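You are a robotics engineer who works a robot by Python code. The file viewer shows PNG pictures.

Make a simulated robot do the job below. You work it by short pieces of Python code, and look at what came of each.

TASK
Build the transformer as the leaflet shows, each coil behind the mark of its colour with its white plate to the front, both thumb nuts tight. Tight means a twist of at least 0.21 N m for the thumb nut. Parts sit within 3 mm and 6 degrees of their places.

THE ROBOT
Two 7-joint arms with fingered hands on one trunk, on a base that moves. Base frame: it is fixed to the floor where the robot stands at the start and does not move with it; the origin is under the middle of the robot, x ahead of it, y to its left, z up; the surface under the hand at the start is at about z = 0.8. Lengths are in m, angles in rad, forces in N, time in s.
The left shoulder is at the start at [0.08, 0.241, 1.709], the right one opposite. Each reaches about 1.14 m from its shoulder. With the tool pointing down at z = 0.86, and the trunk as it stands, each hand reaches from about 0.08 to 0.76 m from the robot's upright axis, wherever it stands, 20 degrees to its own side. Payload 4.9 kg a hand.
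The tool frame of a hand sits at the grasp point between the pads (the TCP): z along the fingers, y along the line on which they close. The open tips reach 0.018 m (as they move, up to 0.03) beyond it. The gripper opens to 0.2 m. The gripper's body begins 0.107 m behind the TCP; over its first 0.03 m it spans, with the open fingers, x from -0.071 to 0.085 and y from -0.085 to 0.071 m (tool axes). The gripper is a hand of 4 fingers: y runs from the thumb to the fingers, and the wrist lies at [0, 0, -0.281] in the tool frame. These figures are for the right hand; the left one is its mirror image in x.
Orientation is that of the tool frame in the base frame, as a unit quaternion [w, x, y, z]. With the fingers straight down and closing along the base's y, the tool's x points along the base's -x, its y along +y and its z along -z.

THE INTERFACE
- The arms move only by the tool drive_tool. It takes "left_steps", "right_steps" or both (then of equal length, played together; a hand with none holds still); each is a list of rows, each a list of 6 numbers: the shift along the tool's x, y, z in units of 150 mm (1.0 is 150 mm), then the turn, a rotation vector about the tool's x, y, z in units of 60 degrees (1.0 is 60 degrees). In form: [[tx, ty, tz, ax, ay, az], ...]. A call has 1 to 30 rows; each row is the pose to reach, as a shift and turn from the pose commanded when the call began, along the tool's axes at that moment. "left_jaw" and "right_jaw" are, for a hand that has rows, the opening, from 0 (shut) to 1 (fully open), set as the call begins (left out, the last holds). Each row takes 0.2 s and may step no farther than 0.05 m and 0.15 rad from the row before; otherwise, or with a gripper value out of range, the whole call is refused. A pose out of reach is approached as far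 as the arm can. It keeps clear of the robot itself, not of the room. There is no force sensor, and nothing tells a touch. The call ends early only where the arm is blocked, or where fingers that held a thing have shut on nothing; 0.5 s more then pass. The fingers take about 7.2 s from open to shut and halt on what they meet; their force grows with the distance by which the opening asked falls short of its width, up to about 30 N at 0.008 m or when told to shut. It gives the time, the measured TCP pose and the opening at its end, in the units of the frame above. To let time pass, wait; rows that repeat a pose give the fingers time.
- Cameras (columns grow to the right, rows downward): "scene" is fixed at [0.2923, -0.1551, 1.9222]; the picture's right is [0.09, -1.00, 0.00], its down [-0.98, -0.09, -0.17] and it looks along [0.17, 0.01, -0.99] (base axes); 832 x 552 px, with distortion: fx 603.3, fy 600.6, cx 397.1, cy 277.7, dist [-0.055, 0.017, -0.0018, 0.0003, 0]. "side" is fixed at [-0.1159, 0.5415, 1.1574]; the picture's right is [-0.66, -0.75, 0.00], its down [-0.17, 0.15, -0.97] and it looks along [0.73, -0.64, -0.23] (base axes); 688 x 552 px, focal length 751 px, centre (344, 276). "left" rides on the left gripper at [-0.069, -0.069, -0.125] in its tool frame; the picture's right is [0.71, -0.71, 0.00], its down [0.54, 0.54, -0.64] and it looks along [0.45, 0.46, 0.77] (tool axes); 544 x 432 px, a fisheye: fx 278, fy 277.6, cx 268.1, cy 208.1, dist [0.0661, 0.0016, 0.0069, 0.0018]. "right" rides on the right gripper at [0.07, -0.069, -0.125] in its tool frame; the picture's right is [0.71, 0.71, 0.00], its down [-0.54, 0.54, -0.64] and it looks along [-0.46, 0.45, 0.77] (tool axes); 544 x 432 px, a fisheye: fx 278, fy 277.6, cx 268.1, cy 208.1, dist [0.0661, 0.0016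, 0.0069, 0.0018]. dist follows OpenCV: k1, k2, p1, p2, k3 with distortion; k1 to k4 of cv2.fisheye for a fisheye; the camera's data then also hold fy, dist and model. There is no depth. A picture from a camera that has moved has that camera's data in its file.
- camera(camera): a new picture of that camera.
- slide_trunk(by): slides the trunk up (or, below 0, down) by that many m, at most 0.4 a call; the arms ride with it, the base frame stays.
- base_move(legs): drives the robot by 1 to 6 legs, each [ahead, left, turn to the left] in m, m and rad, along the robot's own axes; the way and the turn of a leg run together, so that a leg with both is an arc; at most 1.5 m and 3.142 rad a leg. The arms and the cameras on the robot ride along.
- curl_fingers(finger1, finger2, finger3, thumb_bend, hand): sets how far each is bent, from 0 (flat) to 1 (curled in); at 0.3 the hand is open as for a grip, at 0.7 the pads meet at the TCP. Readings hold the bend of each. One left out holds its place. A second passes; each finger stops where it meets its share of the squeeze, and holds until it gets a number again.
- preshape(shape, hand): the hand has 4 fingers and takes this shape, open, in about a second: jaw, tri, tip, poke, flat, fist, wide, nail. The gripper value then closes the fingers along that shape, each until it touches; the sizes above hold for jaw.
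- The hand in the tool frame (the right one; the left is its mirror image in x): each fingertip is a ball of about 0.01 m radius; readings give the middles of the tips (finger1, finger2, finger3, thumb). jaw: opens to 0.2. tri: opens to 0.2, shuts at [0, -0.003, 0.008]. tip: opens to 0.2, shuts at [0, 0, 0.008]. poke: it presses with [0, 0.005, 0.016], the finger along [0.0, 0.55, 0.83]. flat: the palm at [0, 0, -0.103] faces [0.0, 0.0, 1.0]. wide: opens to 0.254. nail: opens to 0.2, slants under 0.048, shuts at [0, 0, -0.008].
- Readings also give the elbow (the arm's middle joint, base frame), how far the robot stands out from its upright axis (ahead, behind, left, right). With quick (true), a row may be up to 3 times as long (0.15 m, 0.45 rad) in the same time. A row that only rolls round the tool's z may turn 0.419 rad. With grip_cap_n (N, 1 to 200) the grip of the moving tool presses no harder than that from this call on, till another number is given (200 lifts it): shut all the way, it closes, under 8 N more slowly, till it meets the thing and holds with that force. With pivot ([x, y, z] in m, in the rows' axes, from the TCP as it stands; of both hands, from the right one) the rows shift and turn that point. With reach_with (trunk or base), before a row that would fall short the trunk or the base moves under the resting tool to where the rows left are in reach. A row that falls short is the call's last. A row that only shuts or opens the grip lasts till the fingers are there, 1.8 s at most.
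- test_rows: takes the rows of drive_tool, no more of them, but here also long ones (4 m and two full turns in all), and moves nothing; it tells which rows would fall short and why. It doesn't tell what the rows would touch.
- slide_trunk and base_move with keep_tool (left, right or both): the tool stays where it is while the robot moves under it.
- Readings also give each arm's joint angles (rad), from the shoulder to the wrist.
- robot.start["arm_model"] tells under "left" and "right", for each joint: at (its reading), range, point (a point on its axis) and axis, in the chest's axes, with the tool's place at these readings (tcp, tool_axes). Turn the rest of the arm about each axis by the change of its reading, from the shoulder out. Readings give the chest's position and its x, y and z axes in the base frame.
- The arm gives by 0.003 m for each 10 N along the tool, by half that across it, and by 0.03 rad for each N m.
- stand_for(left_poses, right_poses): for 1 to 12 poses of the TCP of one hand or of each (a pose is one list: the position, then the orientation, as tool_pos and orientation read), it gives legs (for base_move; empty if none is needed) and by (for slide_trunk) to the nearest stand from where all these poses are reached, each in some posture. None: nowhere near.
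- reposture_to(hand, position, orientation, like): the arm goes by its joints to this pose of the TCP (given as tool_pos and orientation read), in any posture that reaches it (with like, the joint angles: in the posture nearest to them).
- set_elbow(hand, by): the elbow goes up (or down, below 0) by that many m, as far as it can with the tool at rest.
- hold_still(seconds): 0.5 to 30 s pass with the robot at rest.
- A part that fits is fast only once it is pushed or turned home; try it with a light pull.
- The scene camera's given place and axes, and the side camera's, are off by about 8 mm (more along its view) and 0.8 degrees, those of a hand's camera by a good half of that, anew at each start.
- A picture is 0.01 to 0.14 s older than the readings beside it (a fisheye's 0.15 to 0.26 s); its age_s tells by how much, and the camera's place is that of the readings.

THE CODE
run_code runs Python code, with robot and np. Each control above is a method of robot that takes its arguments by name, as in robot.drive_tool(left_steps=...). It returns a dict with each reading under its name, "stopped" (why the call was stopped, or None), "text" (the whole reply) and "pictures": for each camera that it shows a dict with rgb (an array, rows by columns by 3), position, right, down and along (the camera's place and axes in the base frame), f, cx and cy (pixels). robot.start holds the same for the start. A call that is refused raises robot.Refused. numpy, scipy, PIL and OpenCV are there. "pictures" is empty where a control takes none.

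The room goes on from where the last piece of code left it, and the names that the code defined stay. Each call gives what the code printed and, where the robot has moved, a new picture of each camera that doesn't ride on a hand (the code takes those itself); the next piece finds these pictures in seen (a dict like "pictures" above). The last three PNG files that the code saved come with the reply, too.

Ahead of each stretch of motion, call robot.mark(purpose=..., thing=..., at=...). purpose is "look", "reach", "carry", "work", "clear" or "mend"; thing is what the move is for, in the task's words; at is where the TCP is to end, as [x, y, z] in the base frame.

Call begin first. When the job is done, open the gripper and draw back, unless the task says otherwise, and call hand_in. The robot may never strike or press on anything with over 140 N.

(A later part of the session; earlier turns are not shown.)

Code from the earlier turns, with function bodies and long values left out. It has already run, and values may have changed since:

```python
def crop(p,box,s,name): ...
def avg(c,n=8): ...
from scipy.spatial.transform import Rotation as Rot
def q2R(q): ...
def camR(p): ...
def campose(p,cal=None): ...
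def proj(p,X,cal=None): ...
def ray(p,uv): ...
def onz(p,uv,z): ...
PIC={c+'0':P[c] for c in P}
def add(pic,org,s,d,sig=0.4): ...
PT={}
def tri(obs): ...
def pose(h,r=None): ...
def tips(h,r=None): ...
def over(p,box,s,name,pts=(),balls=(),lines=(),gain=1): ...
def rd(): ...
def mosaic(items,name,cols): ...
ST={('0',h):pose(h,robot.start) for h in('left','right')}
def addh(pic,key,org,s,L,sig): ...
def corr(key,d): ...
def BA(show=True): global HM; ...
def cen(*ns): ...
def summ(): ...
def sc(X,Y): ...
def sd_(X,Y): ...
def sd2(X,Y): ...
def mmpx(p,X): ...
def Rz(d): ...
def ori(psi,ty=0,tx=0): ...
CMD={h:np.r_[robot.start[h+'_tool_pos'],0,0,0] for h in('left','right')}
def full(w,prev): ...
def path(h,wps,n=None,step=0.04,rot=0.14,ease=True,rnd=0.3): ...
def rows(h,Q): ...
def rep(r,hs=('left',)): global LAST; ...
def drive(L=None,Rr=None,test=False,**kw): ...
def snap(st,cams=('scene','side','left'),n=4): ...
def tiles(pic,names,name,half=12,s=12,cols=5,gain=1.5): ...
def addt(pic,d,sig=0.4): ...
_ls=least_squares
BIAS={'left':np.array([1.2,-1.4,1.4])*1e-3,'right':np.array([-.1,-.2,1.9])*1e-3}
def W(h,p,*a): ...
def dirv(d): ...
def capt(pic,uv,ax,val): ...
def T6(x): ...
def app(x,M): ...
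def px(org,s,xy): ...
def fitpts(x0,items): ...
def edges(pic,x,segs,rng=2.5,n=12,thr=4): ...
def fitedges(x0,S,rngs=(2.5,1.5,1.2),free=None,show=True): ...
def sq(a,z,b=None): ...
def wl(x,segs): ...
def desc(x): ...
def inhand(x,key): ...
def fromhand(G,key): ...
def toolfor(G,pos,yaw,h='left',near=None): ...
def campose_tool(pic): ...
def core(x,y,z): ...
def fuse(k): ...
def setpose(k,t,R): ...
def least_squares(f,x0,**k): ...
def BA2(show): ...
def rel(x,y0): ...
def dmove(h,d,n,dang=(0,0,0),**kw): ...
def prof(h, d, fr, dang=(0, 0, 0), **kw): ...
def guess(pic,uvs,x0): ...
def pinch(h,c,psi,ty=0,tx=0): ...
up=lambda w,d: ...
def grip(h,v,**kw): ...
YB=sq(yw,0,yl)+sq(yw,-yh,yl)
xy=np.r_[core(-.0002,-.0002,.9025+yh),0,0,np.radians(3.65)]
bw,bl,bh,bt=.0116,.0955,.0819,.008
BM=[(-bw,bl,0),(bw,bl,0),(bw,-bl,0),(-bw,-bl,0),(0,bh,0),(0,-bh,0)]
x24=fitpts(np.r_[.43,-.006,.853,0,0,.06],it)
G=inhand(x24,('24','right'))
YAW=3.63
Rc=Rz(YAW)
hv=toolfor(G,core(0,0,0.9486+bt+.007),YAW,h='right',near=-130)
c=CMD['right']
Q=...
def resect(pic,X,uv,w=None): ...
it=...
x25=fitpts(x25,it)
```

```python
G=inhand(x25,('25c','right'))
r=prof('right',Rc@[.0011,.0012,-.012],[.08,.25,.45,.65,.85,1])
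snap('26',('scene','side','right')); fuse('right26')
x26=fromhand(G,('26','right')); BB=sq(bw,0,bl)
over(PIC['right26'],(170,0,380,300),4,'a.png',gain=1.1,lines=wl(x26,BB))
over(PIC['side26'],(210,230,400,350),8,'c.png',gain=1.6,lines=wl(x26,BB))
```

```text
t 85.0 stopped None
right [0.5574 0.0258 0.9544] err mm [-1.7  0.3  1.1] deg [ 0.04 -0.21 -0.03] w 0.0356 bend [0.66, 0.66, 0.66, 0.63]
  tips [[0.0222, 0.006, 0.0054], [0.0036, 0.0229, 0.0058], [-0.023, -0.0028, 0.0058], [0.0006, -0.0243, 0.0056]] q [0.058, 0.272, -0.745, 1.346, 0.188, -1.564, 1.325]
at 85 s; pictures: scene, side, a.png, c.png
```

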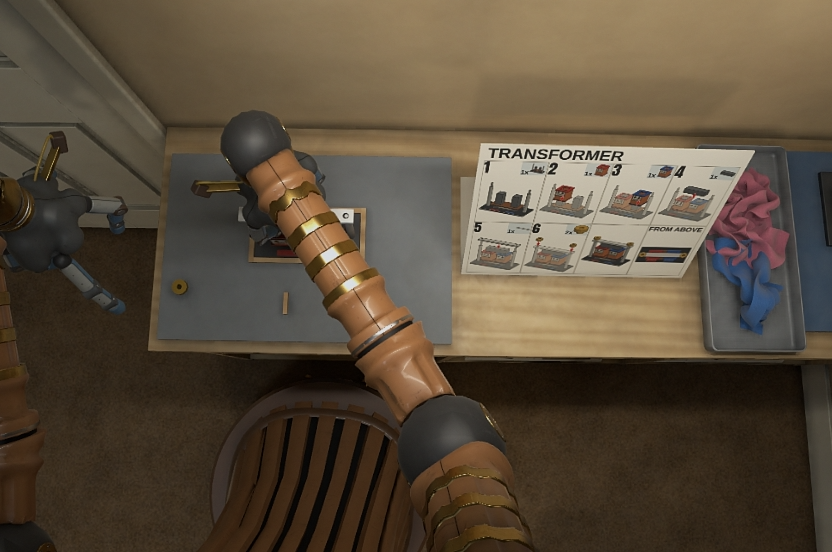

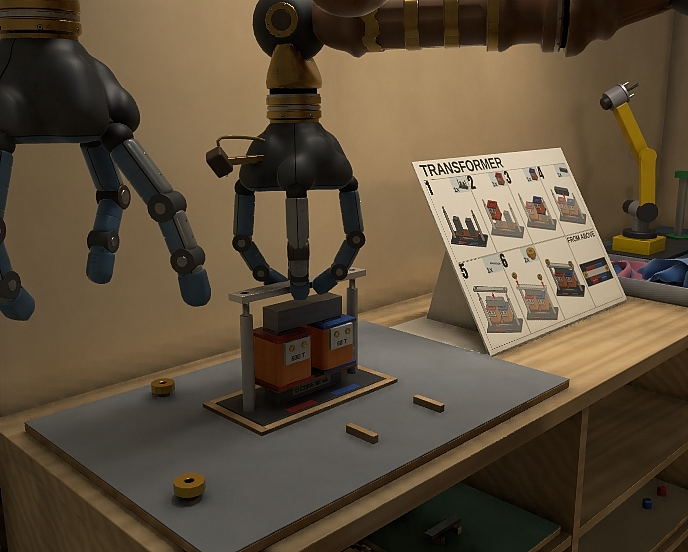

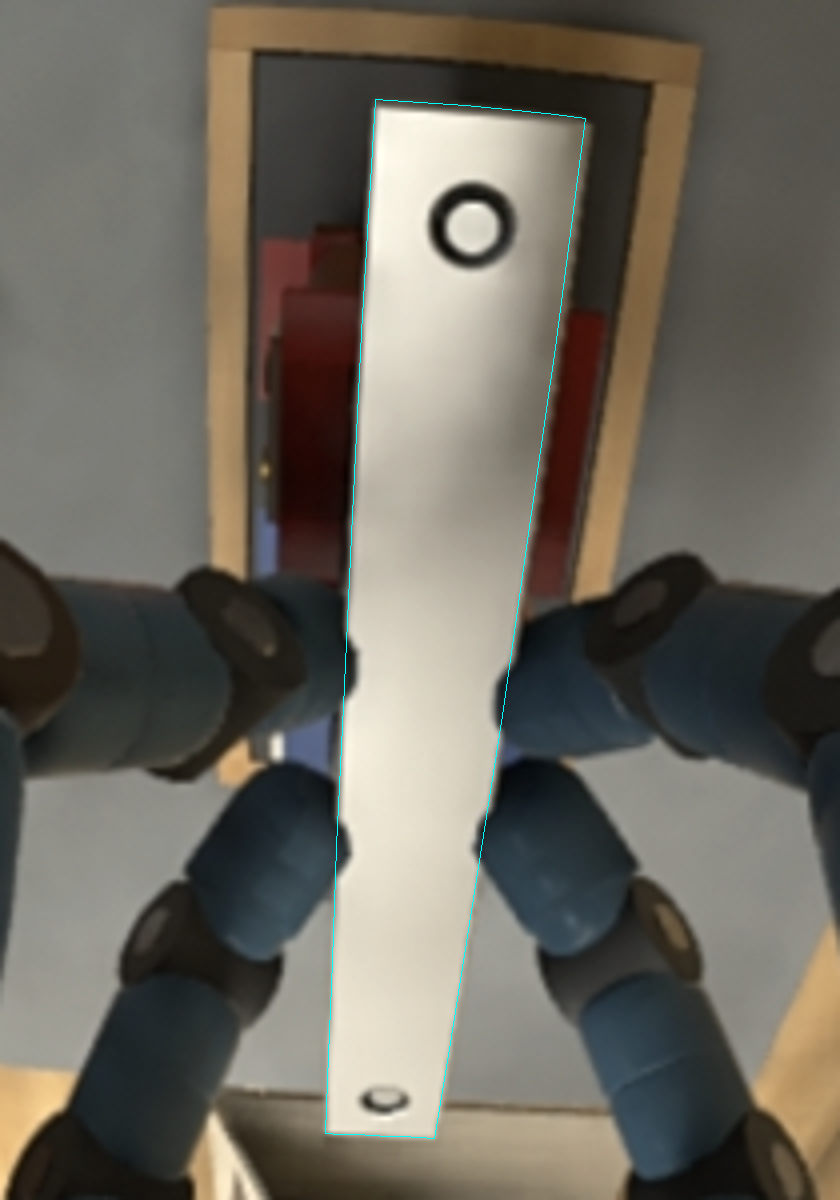

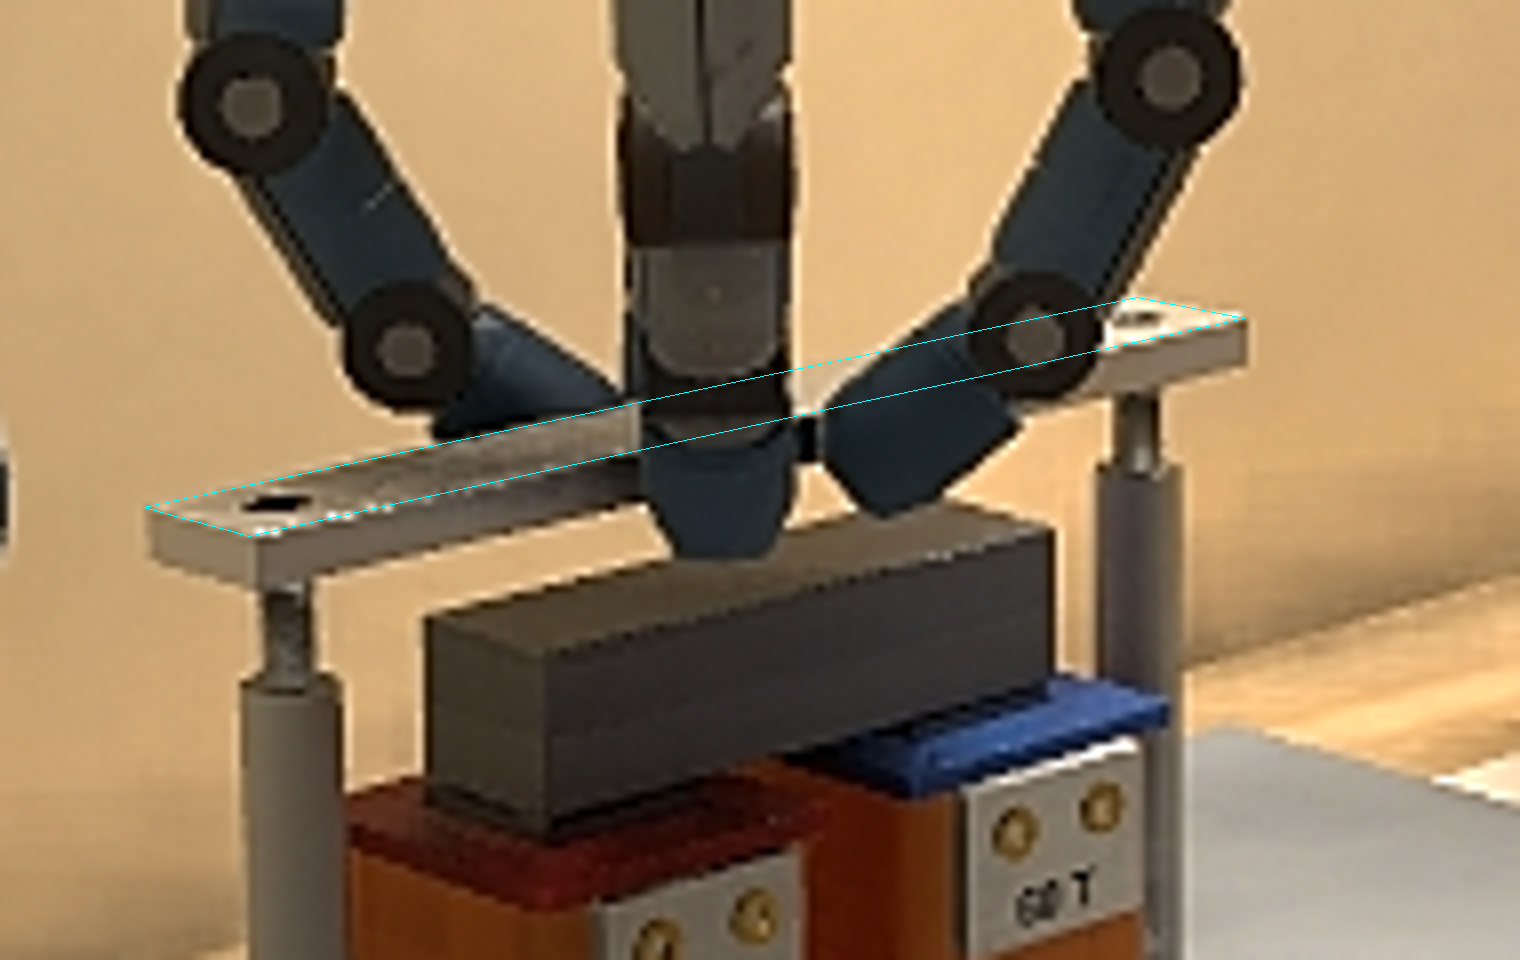

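```python
r=prof('right',[0,0,-.016],[.15,.45,.72,.9,1])
robot.mark(purpose='clear',thing='clamp bar',at=[0.46,-0.33,1.05])
r=grip('right',0.32)
snap('27',('scene','side','right')); fuse('right27')
xbar=np.r_[core(0,0,.9262+bt),0,0,np.radians(YAW)]
over(PIC['right27'],(170,0,380,300),4,'a.png',gain=1.1)
over(PIC['side27'],(210,250,400,370),8,'c.png',gain=1.6,lines=wl(xbar,BB)+wl(xy,YB[4:]))
```

```text
t 86.5 stopped None
right [0.5589 0.0262 0.9445] err mm [-0.2  0.7  7.2] deg [-0.07 -0.51 -0.02] w 0.0366 bend [0.67, 0.66, 0.66, 0.63]
  tips [[0.0222, 0.006, 0.0054], [0.0038, 0.0222, 0.0048], [-0.0239, -0.0028, 0.0054], [0.0006, -0.0243, 0.0056]] q [0.051, 0.276, -0.744, 1.312, 0.188, -1.532, 1.325]
t 88.0 stopped None
right [0.5568 0.0262 0.9381] err mm [-2.3  0.7  0.8] deg [-0.06 -0.   -0.03] w 0.0652 bend [0.57, 0.57, 0.56, 0.57]
  tips [[0.0418, 0.0001, 0.0081], [0.0005, 0.0422, 0.0079], [-0.0445, -0.0004, 0.0088], [-0.0002, -0.041, 0.0081]] q [0.045, 0.279, -0.744, 1.299, 0.195, -1.527, 1.325]
at 88 s; pictures: scene, side, a.png, c.png
```

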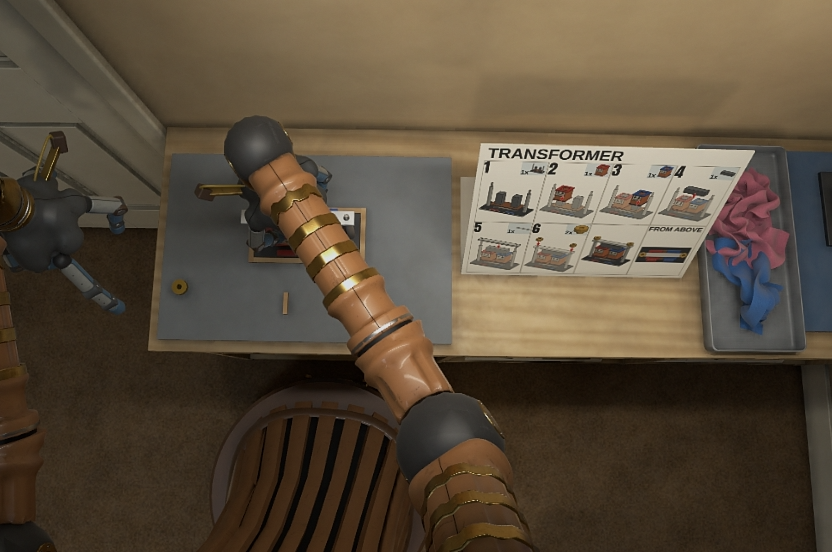

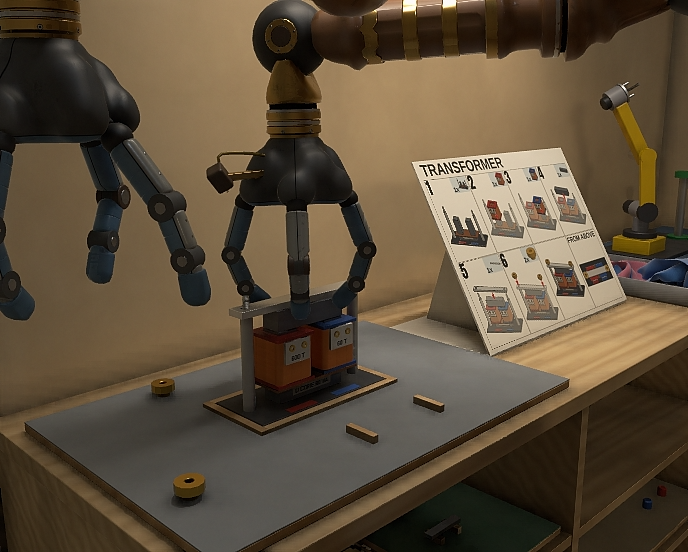

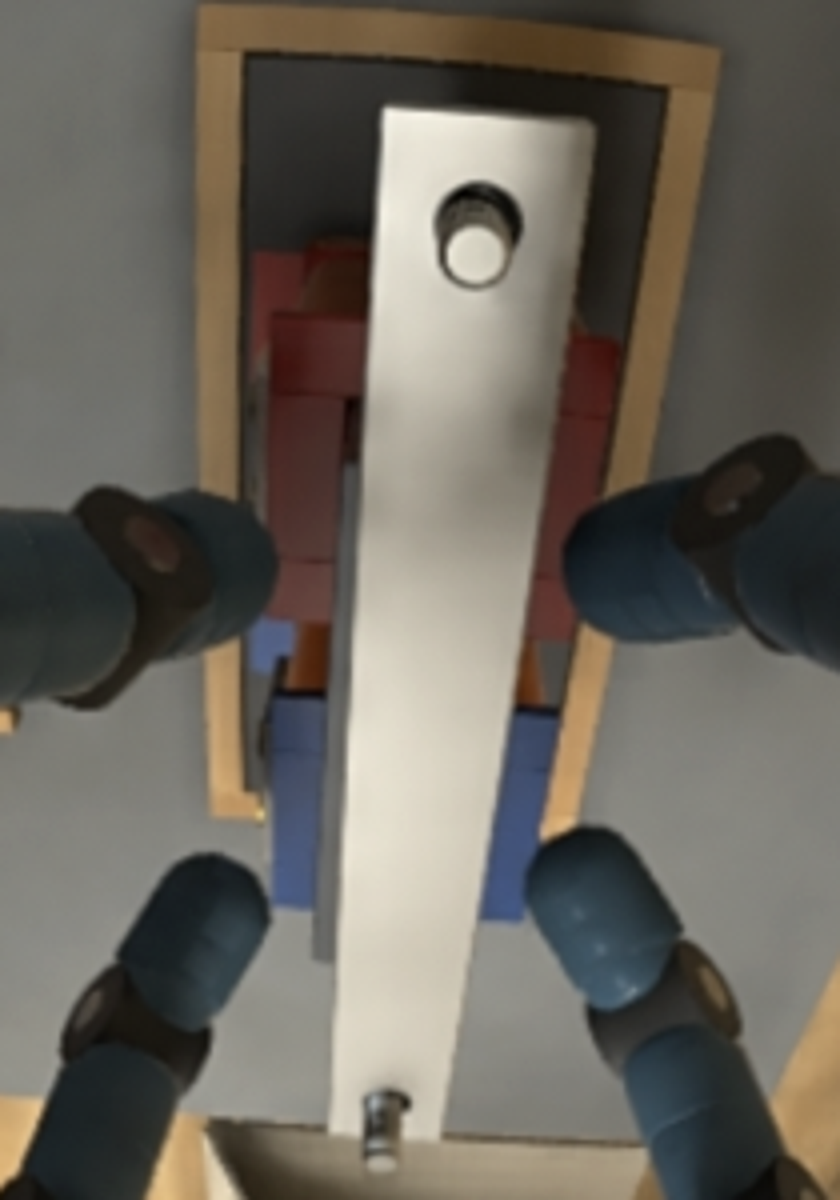

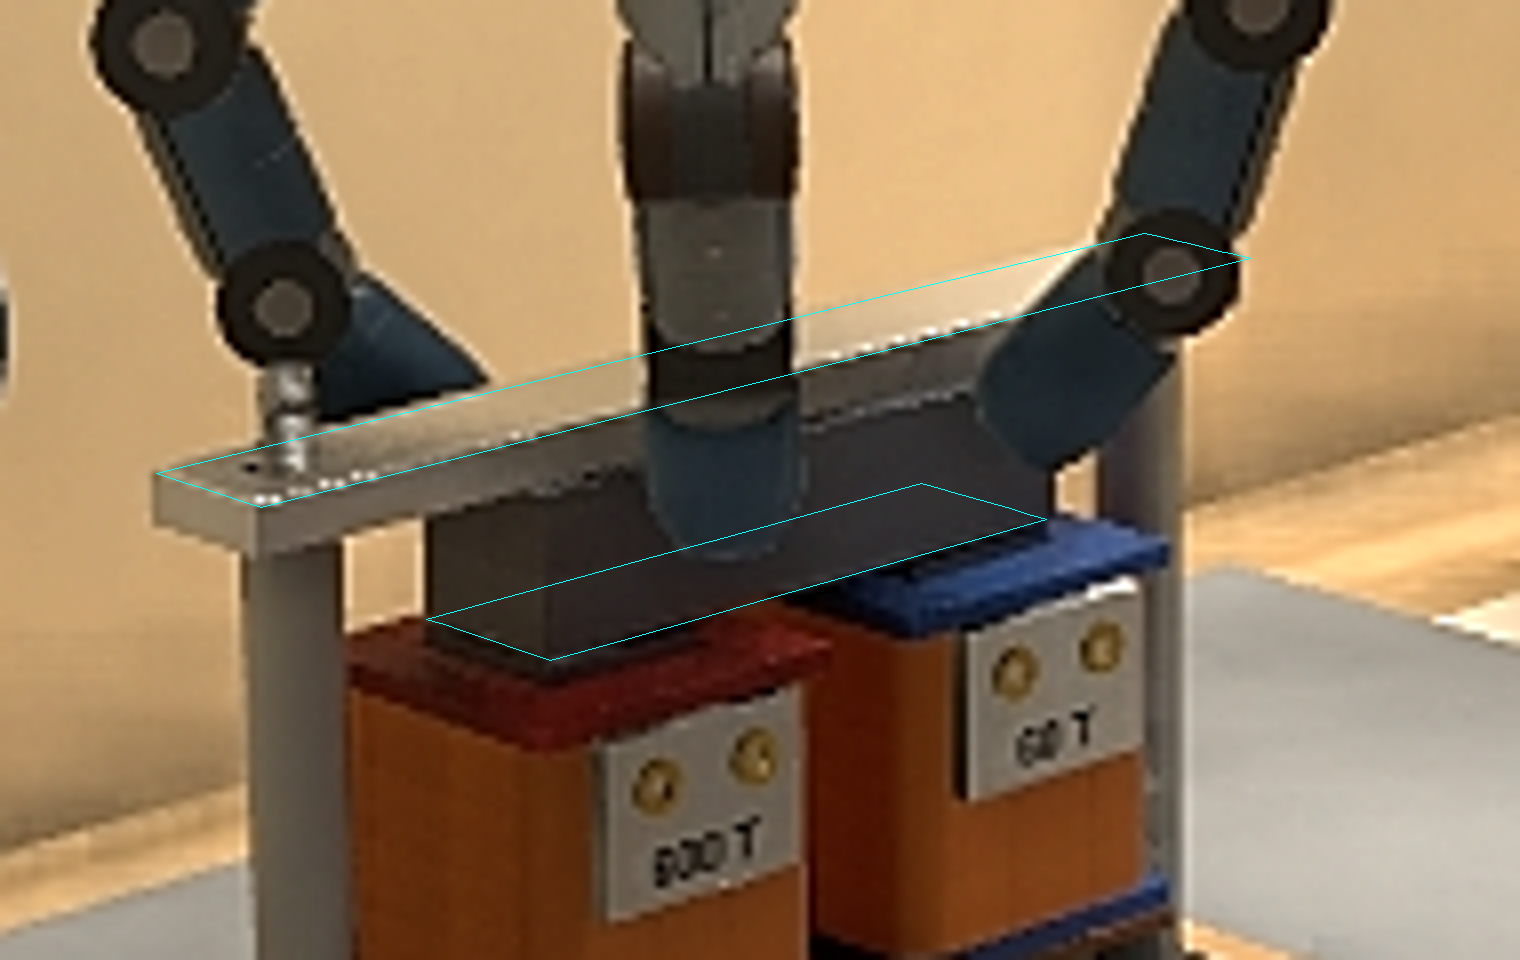

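```python
nB=PT['nB']
robot.mark(purpose='reach',thing='thumb nut',at=[float(nB[0]),float(nB[1]),0.832])
r=robot.preshape(shape='jaw',hand='left'); rep(r)
c=CMD['right']
QR=path('right',[[c[0],c[1],1.03,-125,0,0],[0.42,-0.36,1.05,-100,0,0]],n=24)
BIAS['left']=np.array([0,-.8,1.6])*1e-3
QL=path('left',[W('left',[nB[0],nB[1],0.862],4)],n=24)
r=drive(QL,QR,left_jaw=0.23,right_jaw=0.6,grip_cap_n=12)
snap('28'); fuse('left28')
over(PIC['left28'],(0,0,544,432),2.5,'a.png',gain=1.4,pts=[PT['nB'],PT['bdNL']],balls=tips('left'))
over(PIC['side28'],(210,250,400,420),7,'c.png',gain=1.6)
over(PIC['scene28'],(220,180,390,280),8,'b.png',gain=1.2,lines=wl(xy,YB[:4]))
```

```text
t 88.9 stopped None
left [0.47   0.328  1.0219] err mm [ 0.  -2.   1.9] deg [ 0.11  0.03 -0.09] w 0.1914 bend [0.29, 0.31, 0.3, 0.32]
  tips [[-0.1111, -0.0001, 0.0074], [0.0008, 0.1076, 0.0094], [0.11, -0.0002, 0.0093], [0.0, -0.1073, 0.0094]] q [0.286, -0.129, -0.059, 1.908, -0.01, -1.775, 1.95]
t 94.3 stopped None
left [0.4416 0.2441 0.8625] err mm [ 1.  -0.7  2.1] deg [-0.11 -0.12  0.01] w 0.0469 bend [0.61, 0.61, 0.61, 0.6]
  tips [[-0.0328, -0.0001, 0.0089], [0.0002, 0.0317, 0.0077], [0.032, 0.0001, 0.008], [-0.0003, -0.0322, 0.0085]] q [0.166, -0.182, -0.124, 1.562, -0.023, -1.379, 1.599]
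right [ 0.4181 -0.3615  1.0505] err mm [-1.9 -1.5  0.5] deg [ 0.31 -0.19  0.02] w 0.1192 bend [0.46, 0.46, 0.46, 0.46]
  tips [[0.0691, -0.0007, 0.0083], [0.0006, 0.069, 0.008], [-0.0698, 0.0, 0.008], [0.0004, -0.0701, 0.0081]] q [0.579, -0.215, -0.192, 2.047, -0.037, -1.834, -0.227]
at 94 s; pictures: scene, side, a.png, c.png, b.png
```

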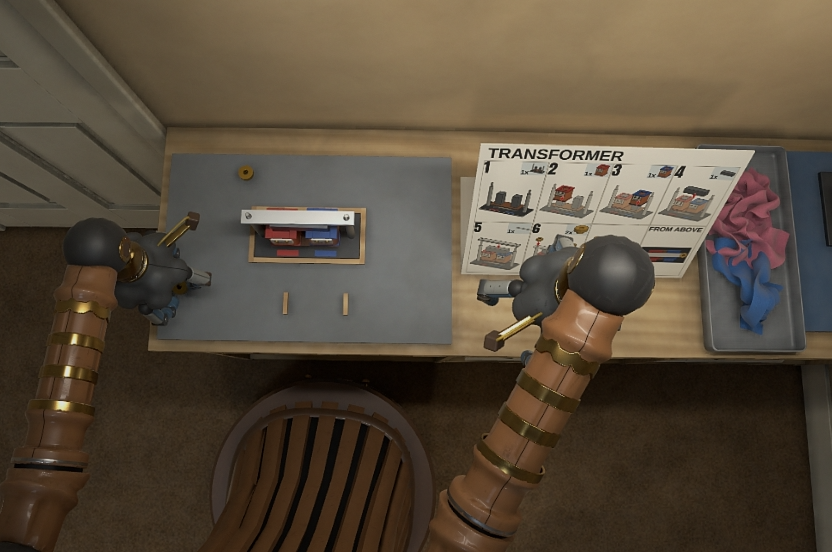

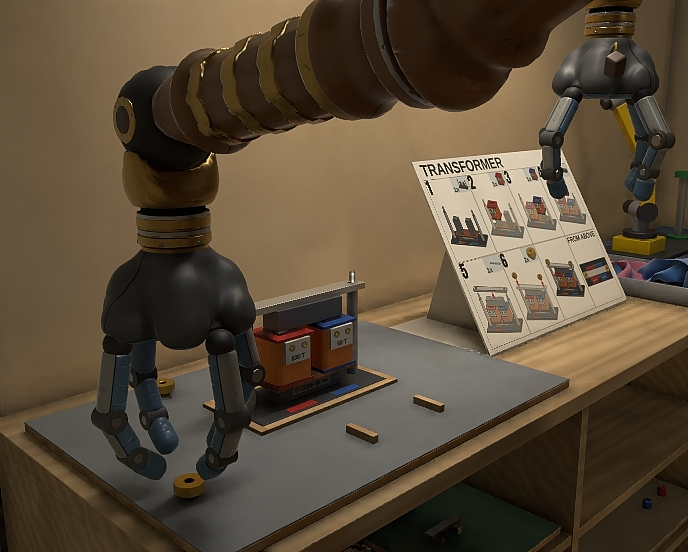

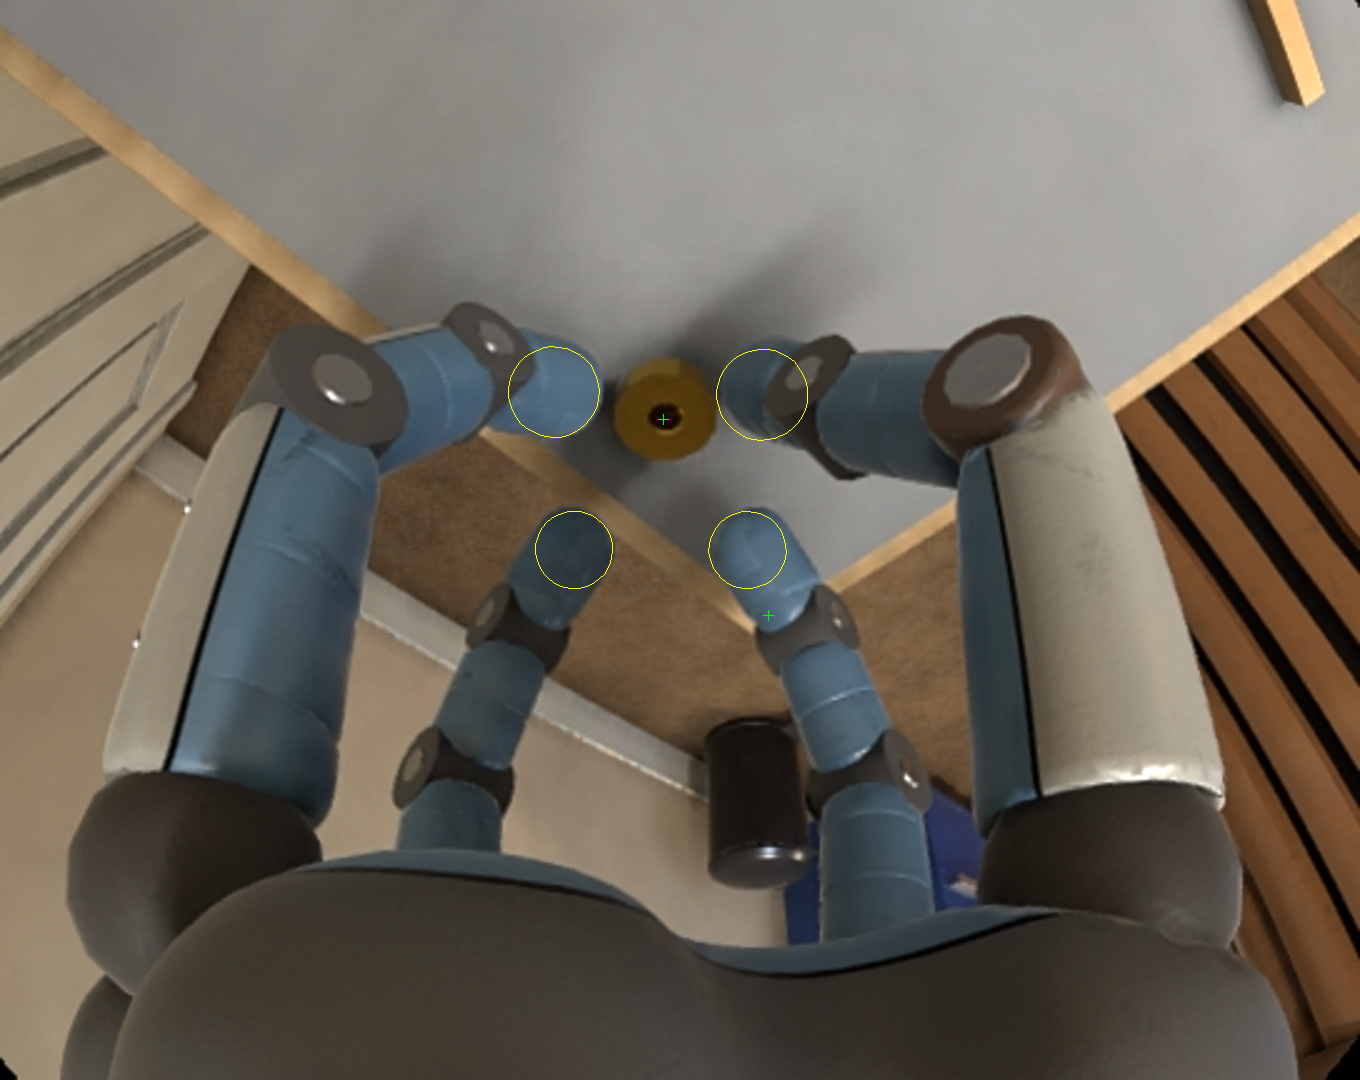

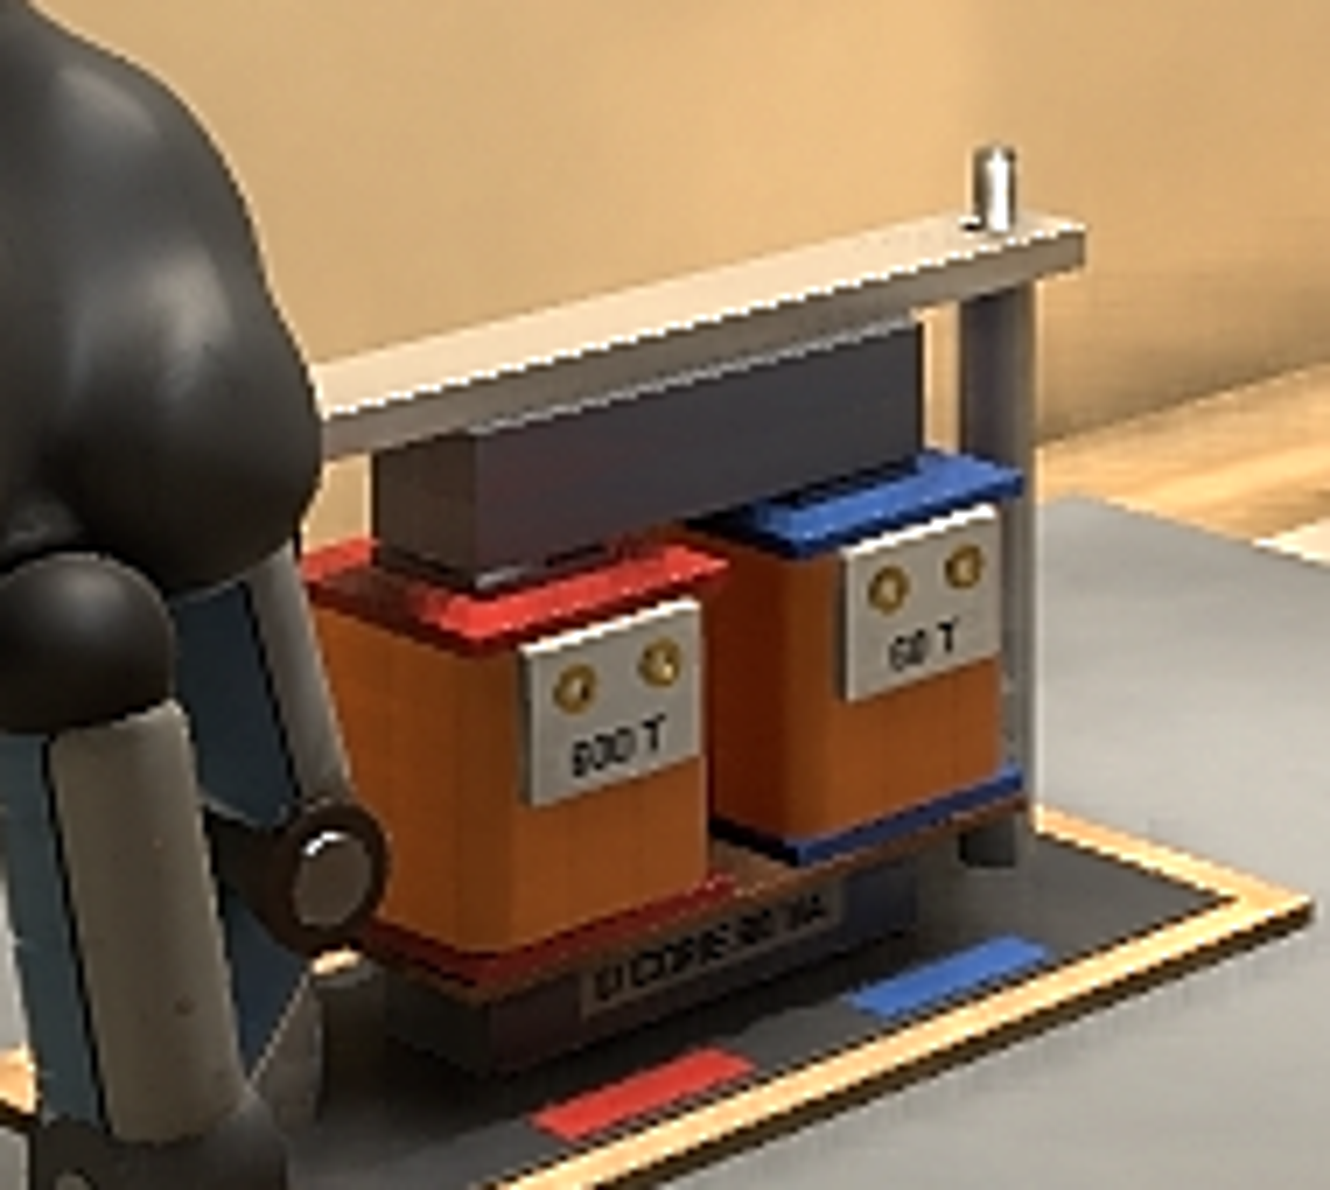

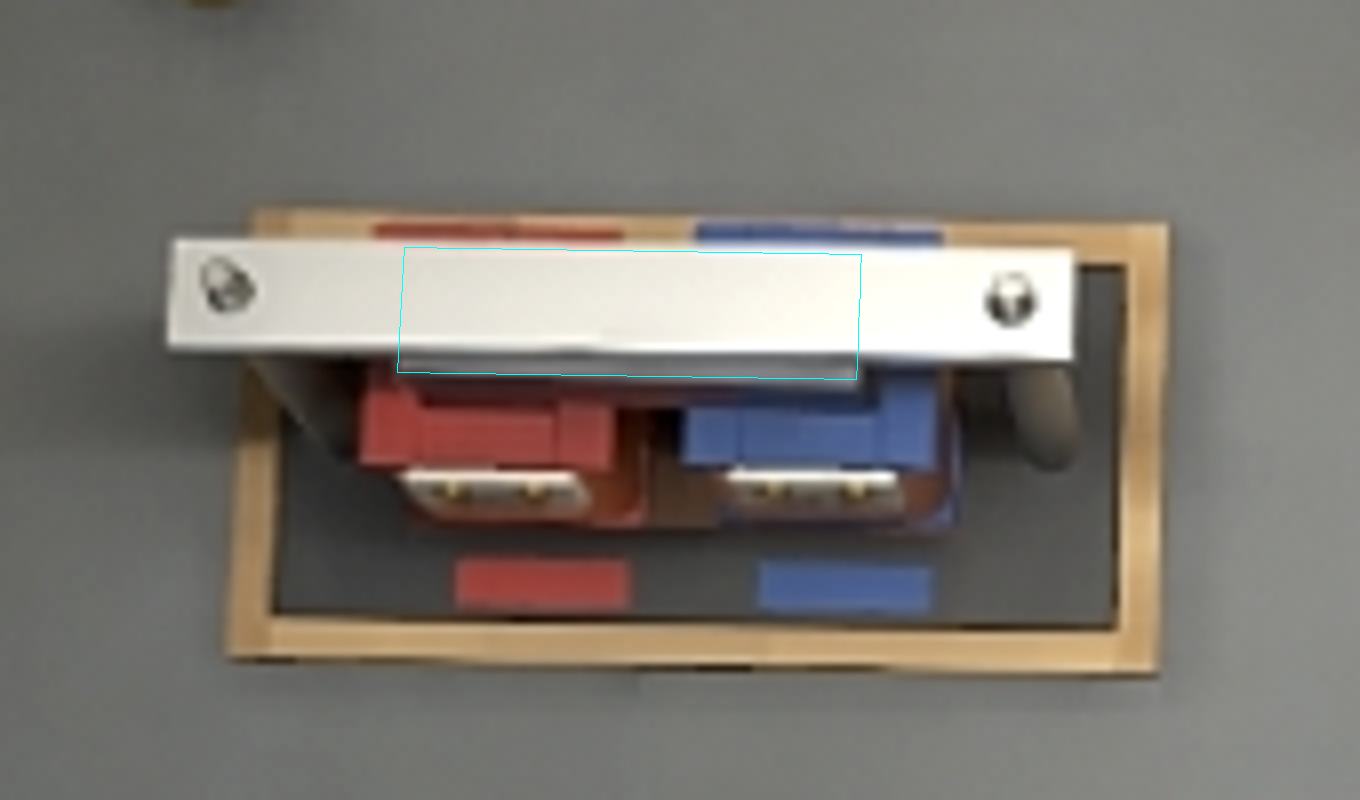

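```python
def circ(r,z,a0=0,a1=360,n=12):
    a=np.radians(np.linspace(a0,a1,n+1)); c=np.c_[r*np.cos(a),r*np.sin(a),np.full(n+1,z)]; k=1+(np.radians((a1-a0)/n))**2/12
    c[:,:2]*=k
    return [(c[i],c[i+1],(0.04,.96)) for i in range(n)]
e=onz(PIC['left28'],px((0,0),2.5,[(665.5,417)]),nB[2])[0]-ST[('28','left')][0]; print(e)
r=prof('left',[e[0],e[1],0.8315-BIAS['left'][2]-CMD['left'][2]],[.2,.55,.85,1])
r=drive(np.array([CMD['left']]*6),left_jaw=0)
robot.mark(purpose='carry',thing='thumb nut',at=[float(PT['pR'][0]),float(PT['pR'][1]),0.968])
r=prof('left',[0,0,.025],[.1,.4,.78,1])
snap('29'); fuse('left29')
over(PIC['left29'],(205,130,325,240),10,'a.png',gain=1.8)
over(PIC['side29'],(130,410,250,510),9,'c.png',gain=2)
```

```text
[-0.0006 -0.0003 -0.036 ]
t 95.6 stopped None
left [0.4404 0.2427 0.8313] err mm [ 0.3 -1.8  1.4] deg [-0.11 -0.12  0.01] w 0.0469 bend [0.61, 0.61, 0.61, 0.6]
  tips [[-0.0328, -0.0001, 0.0089], [0.0002, 0.0317, 0.0077], [0.032, 0.0001, 0.008], [-0.0003, -0.0322, 0.0085]] q [0.164, -0.161, -0.127, 1.466, -0.021, -1.302, 1.607]
t 98.2 stopped None
left [0.4402 0.2427 0.8312] err mm [ 0.1 -1.8  1.3] deg [-0.11 -0.12  0.01] w 0.0248 bend [0.66, 0.65, 0.66, 0.65]
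  tips [[-0.0208, -0.0016, 0.0081], [0.0002, 0.0216, 0.0082], [0.0211, -0.0004, 0.0075], [-0.0004, -0.0198, 0.0077]] q [0.164, -0.161, -0.127, 1.466, -0.021, -1.302, 1.607]
t 99.5 stopped None
left [0.4409 0.2429 0.8569] err mm [ 0.8 -1.6  2. ] deg [-0.11 -0.12  0.01] w 0.0248 bend [0.66, 0.65, 0.66, 0.65]
  tips [[-0.0208, -0.0016, 0.0081], [0.0002, 0.0216, 0.0082], [0.0211, -0.0004, 0.0075], [-0.0004, -0.0198, 0.0077]] q [0.166, -0.178, -0.124, 1.543, -0.021, -1.363, 1.602]
at 99 s; pictures: scene, side, a.png, c.png
```

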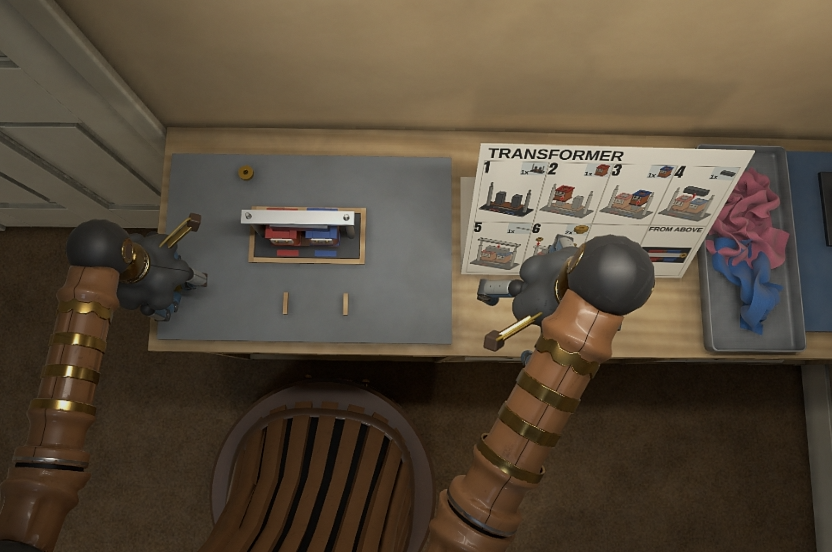

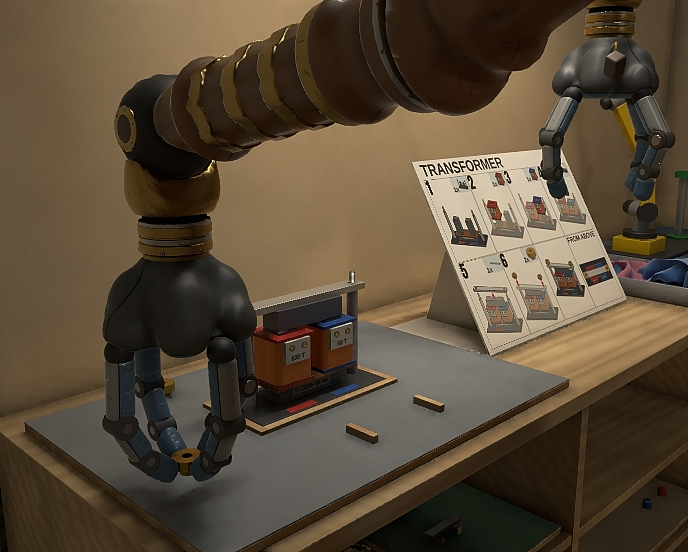

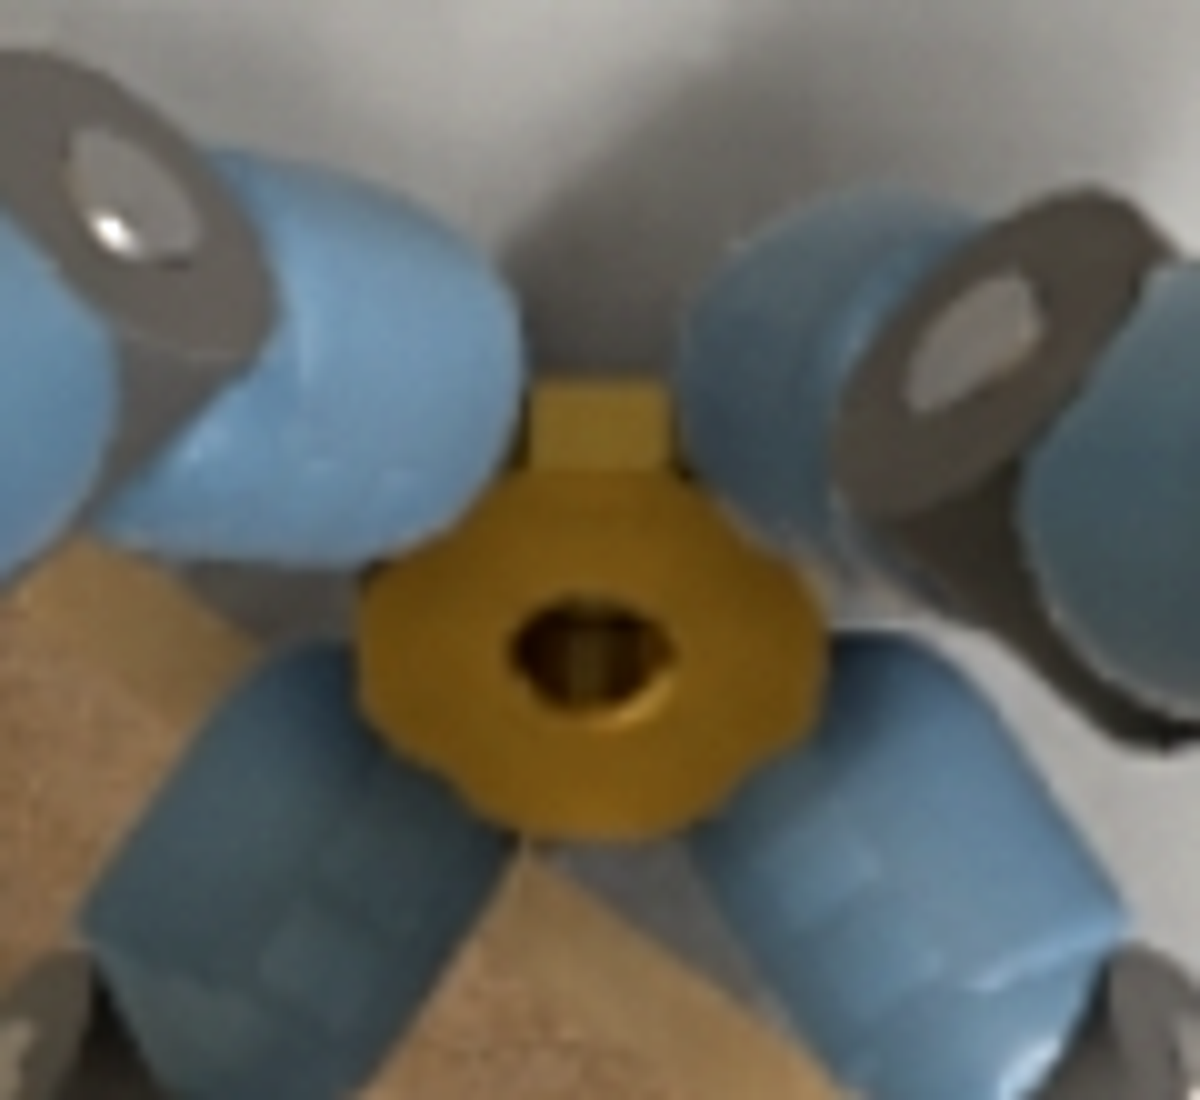

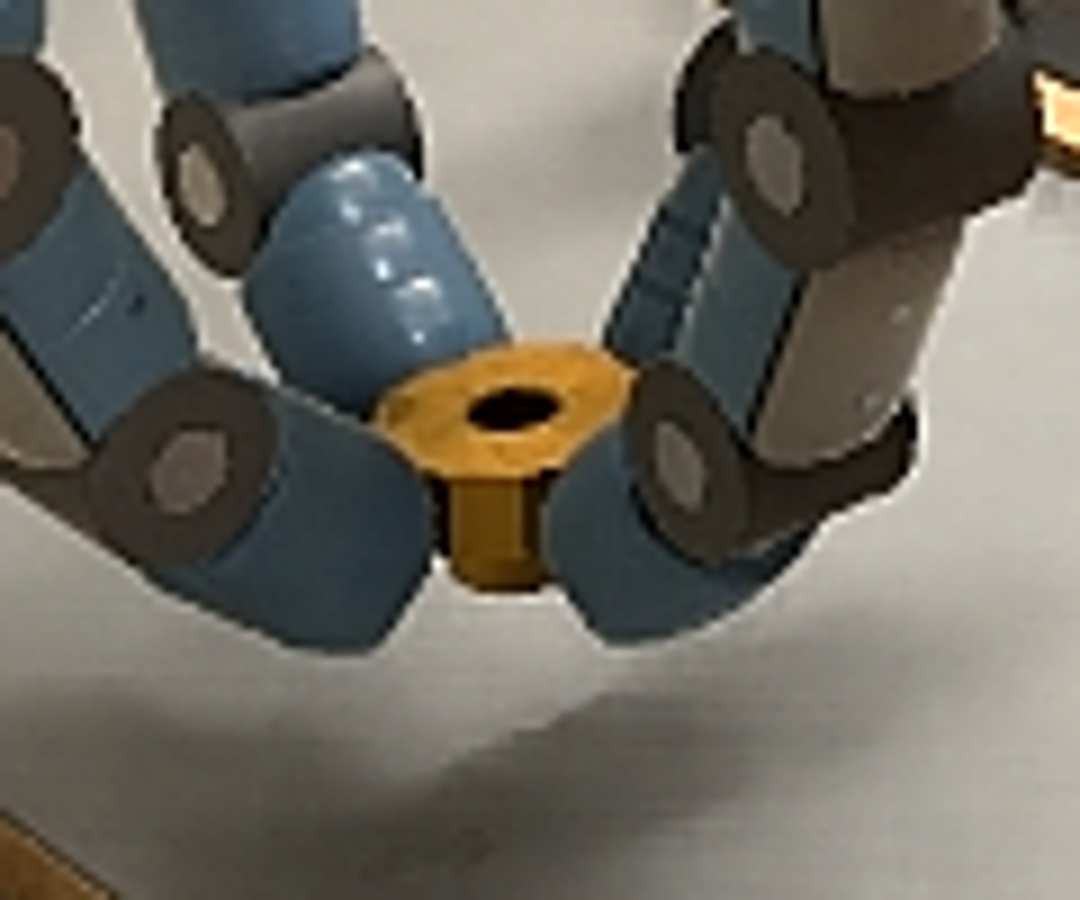

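```python
uvN=px((205,130),10,[(593,657)])
N=tri([(PIC['left29'],uvN[0]),(PIC['side29'],px((130,410),9,(513,408)))]); T,Q_=ST[('29','left')]; print(N,Q_.T@(N-T))
gN=Q_.T@(N-T)
BIAS['left']=np.array([0,-1.2,1.5])*1e-3
pR=PT['pR']; pL=PT['pL']
tgt=pR+[0,0,.0165+.006]-ori(4)@gN
c=CMD['left']
Q=path('left',[[c[0]+.01,c[1]-.03,1.01],W('left',[tgt[0],tgt[1],1.005]),W('left',tgt)],rnd=.33,step=.032)
print(Q[:,:3])
r=drive(Q)
snap('30'); fuse('left30')
over(PIC['left30'],(0,0,544,432),3,'a.png',gain=1.3,pts=[PT[n] for n in PT if n[:2] in('fr','fi','pL','pR','sh','nA','bd')])
over(PIC['side30'],(305,225,405,305),12,'c.png',gain=1.6,pts=[pR,pR+[0,0,.0225]])
```

```text
[0.4399 0.2444 0.8513] [0.0003 0.0017 0.0052]
[[ 0.441   0.2416  0.8698]
 [ 0.4429  0.2359  0.8996]
 [ 0.4449  0.2301  0.9295]
 [ 0.4468  0.2243  0.9593]
 [ 0.4522  0.2103  0.9851]
 [ 0.4621  0.1859  0.9999]
 [ 0.4734  0.1585  1.0062]
 [ 0.485   0.1304  1.0078]
 [ 0.4966  0.1023  1.0074]
 [ 0.5083  0.0742  1.0067]
 [ 0.5199  0.0461  1.006 ]
 [ 0.5316  0.018   1.0053]
 [ 0.5433 -0.0101  1.0041]
 [ 0.5549 -0.0381  1.0017]
 [ 0.5643 -0.0608  0.9901]
 [ 0.5643 -0.0608  0.9749]]
t 103.8 stopped None
left [ 0.5654 -0.0626  0.975 ] err mm [ 1.1 -1.8  0.1] deg [-0.11 -0.12  0.01] w 0.0247 bend [0.66, 0.65, 0.66, 0.65]
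  tips [[-0.0213, 0.0002, 0.0075], [0.0002, 0.0216, 0.0082], [0.0211, -0.0004, 0.0075], [-0.0004, -0.0198, 0.0077]] q [-0.178, 0.286, -0.511, 1.34, 0.136, -1.588, 2.314]
at 104 s; pictures: scene, side, a.png, c.png
```

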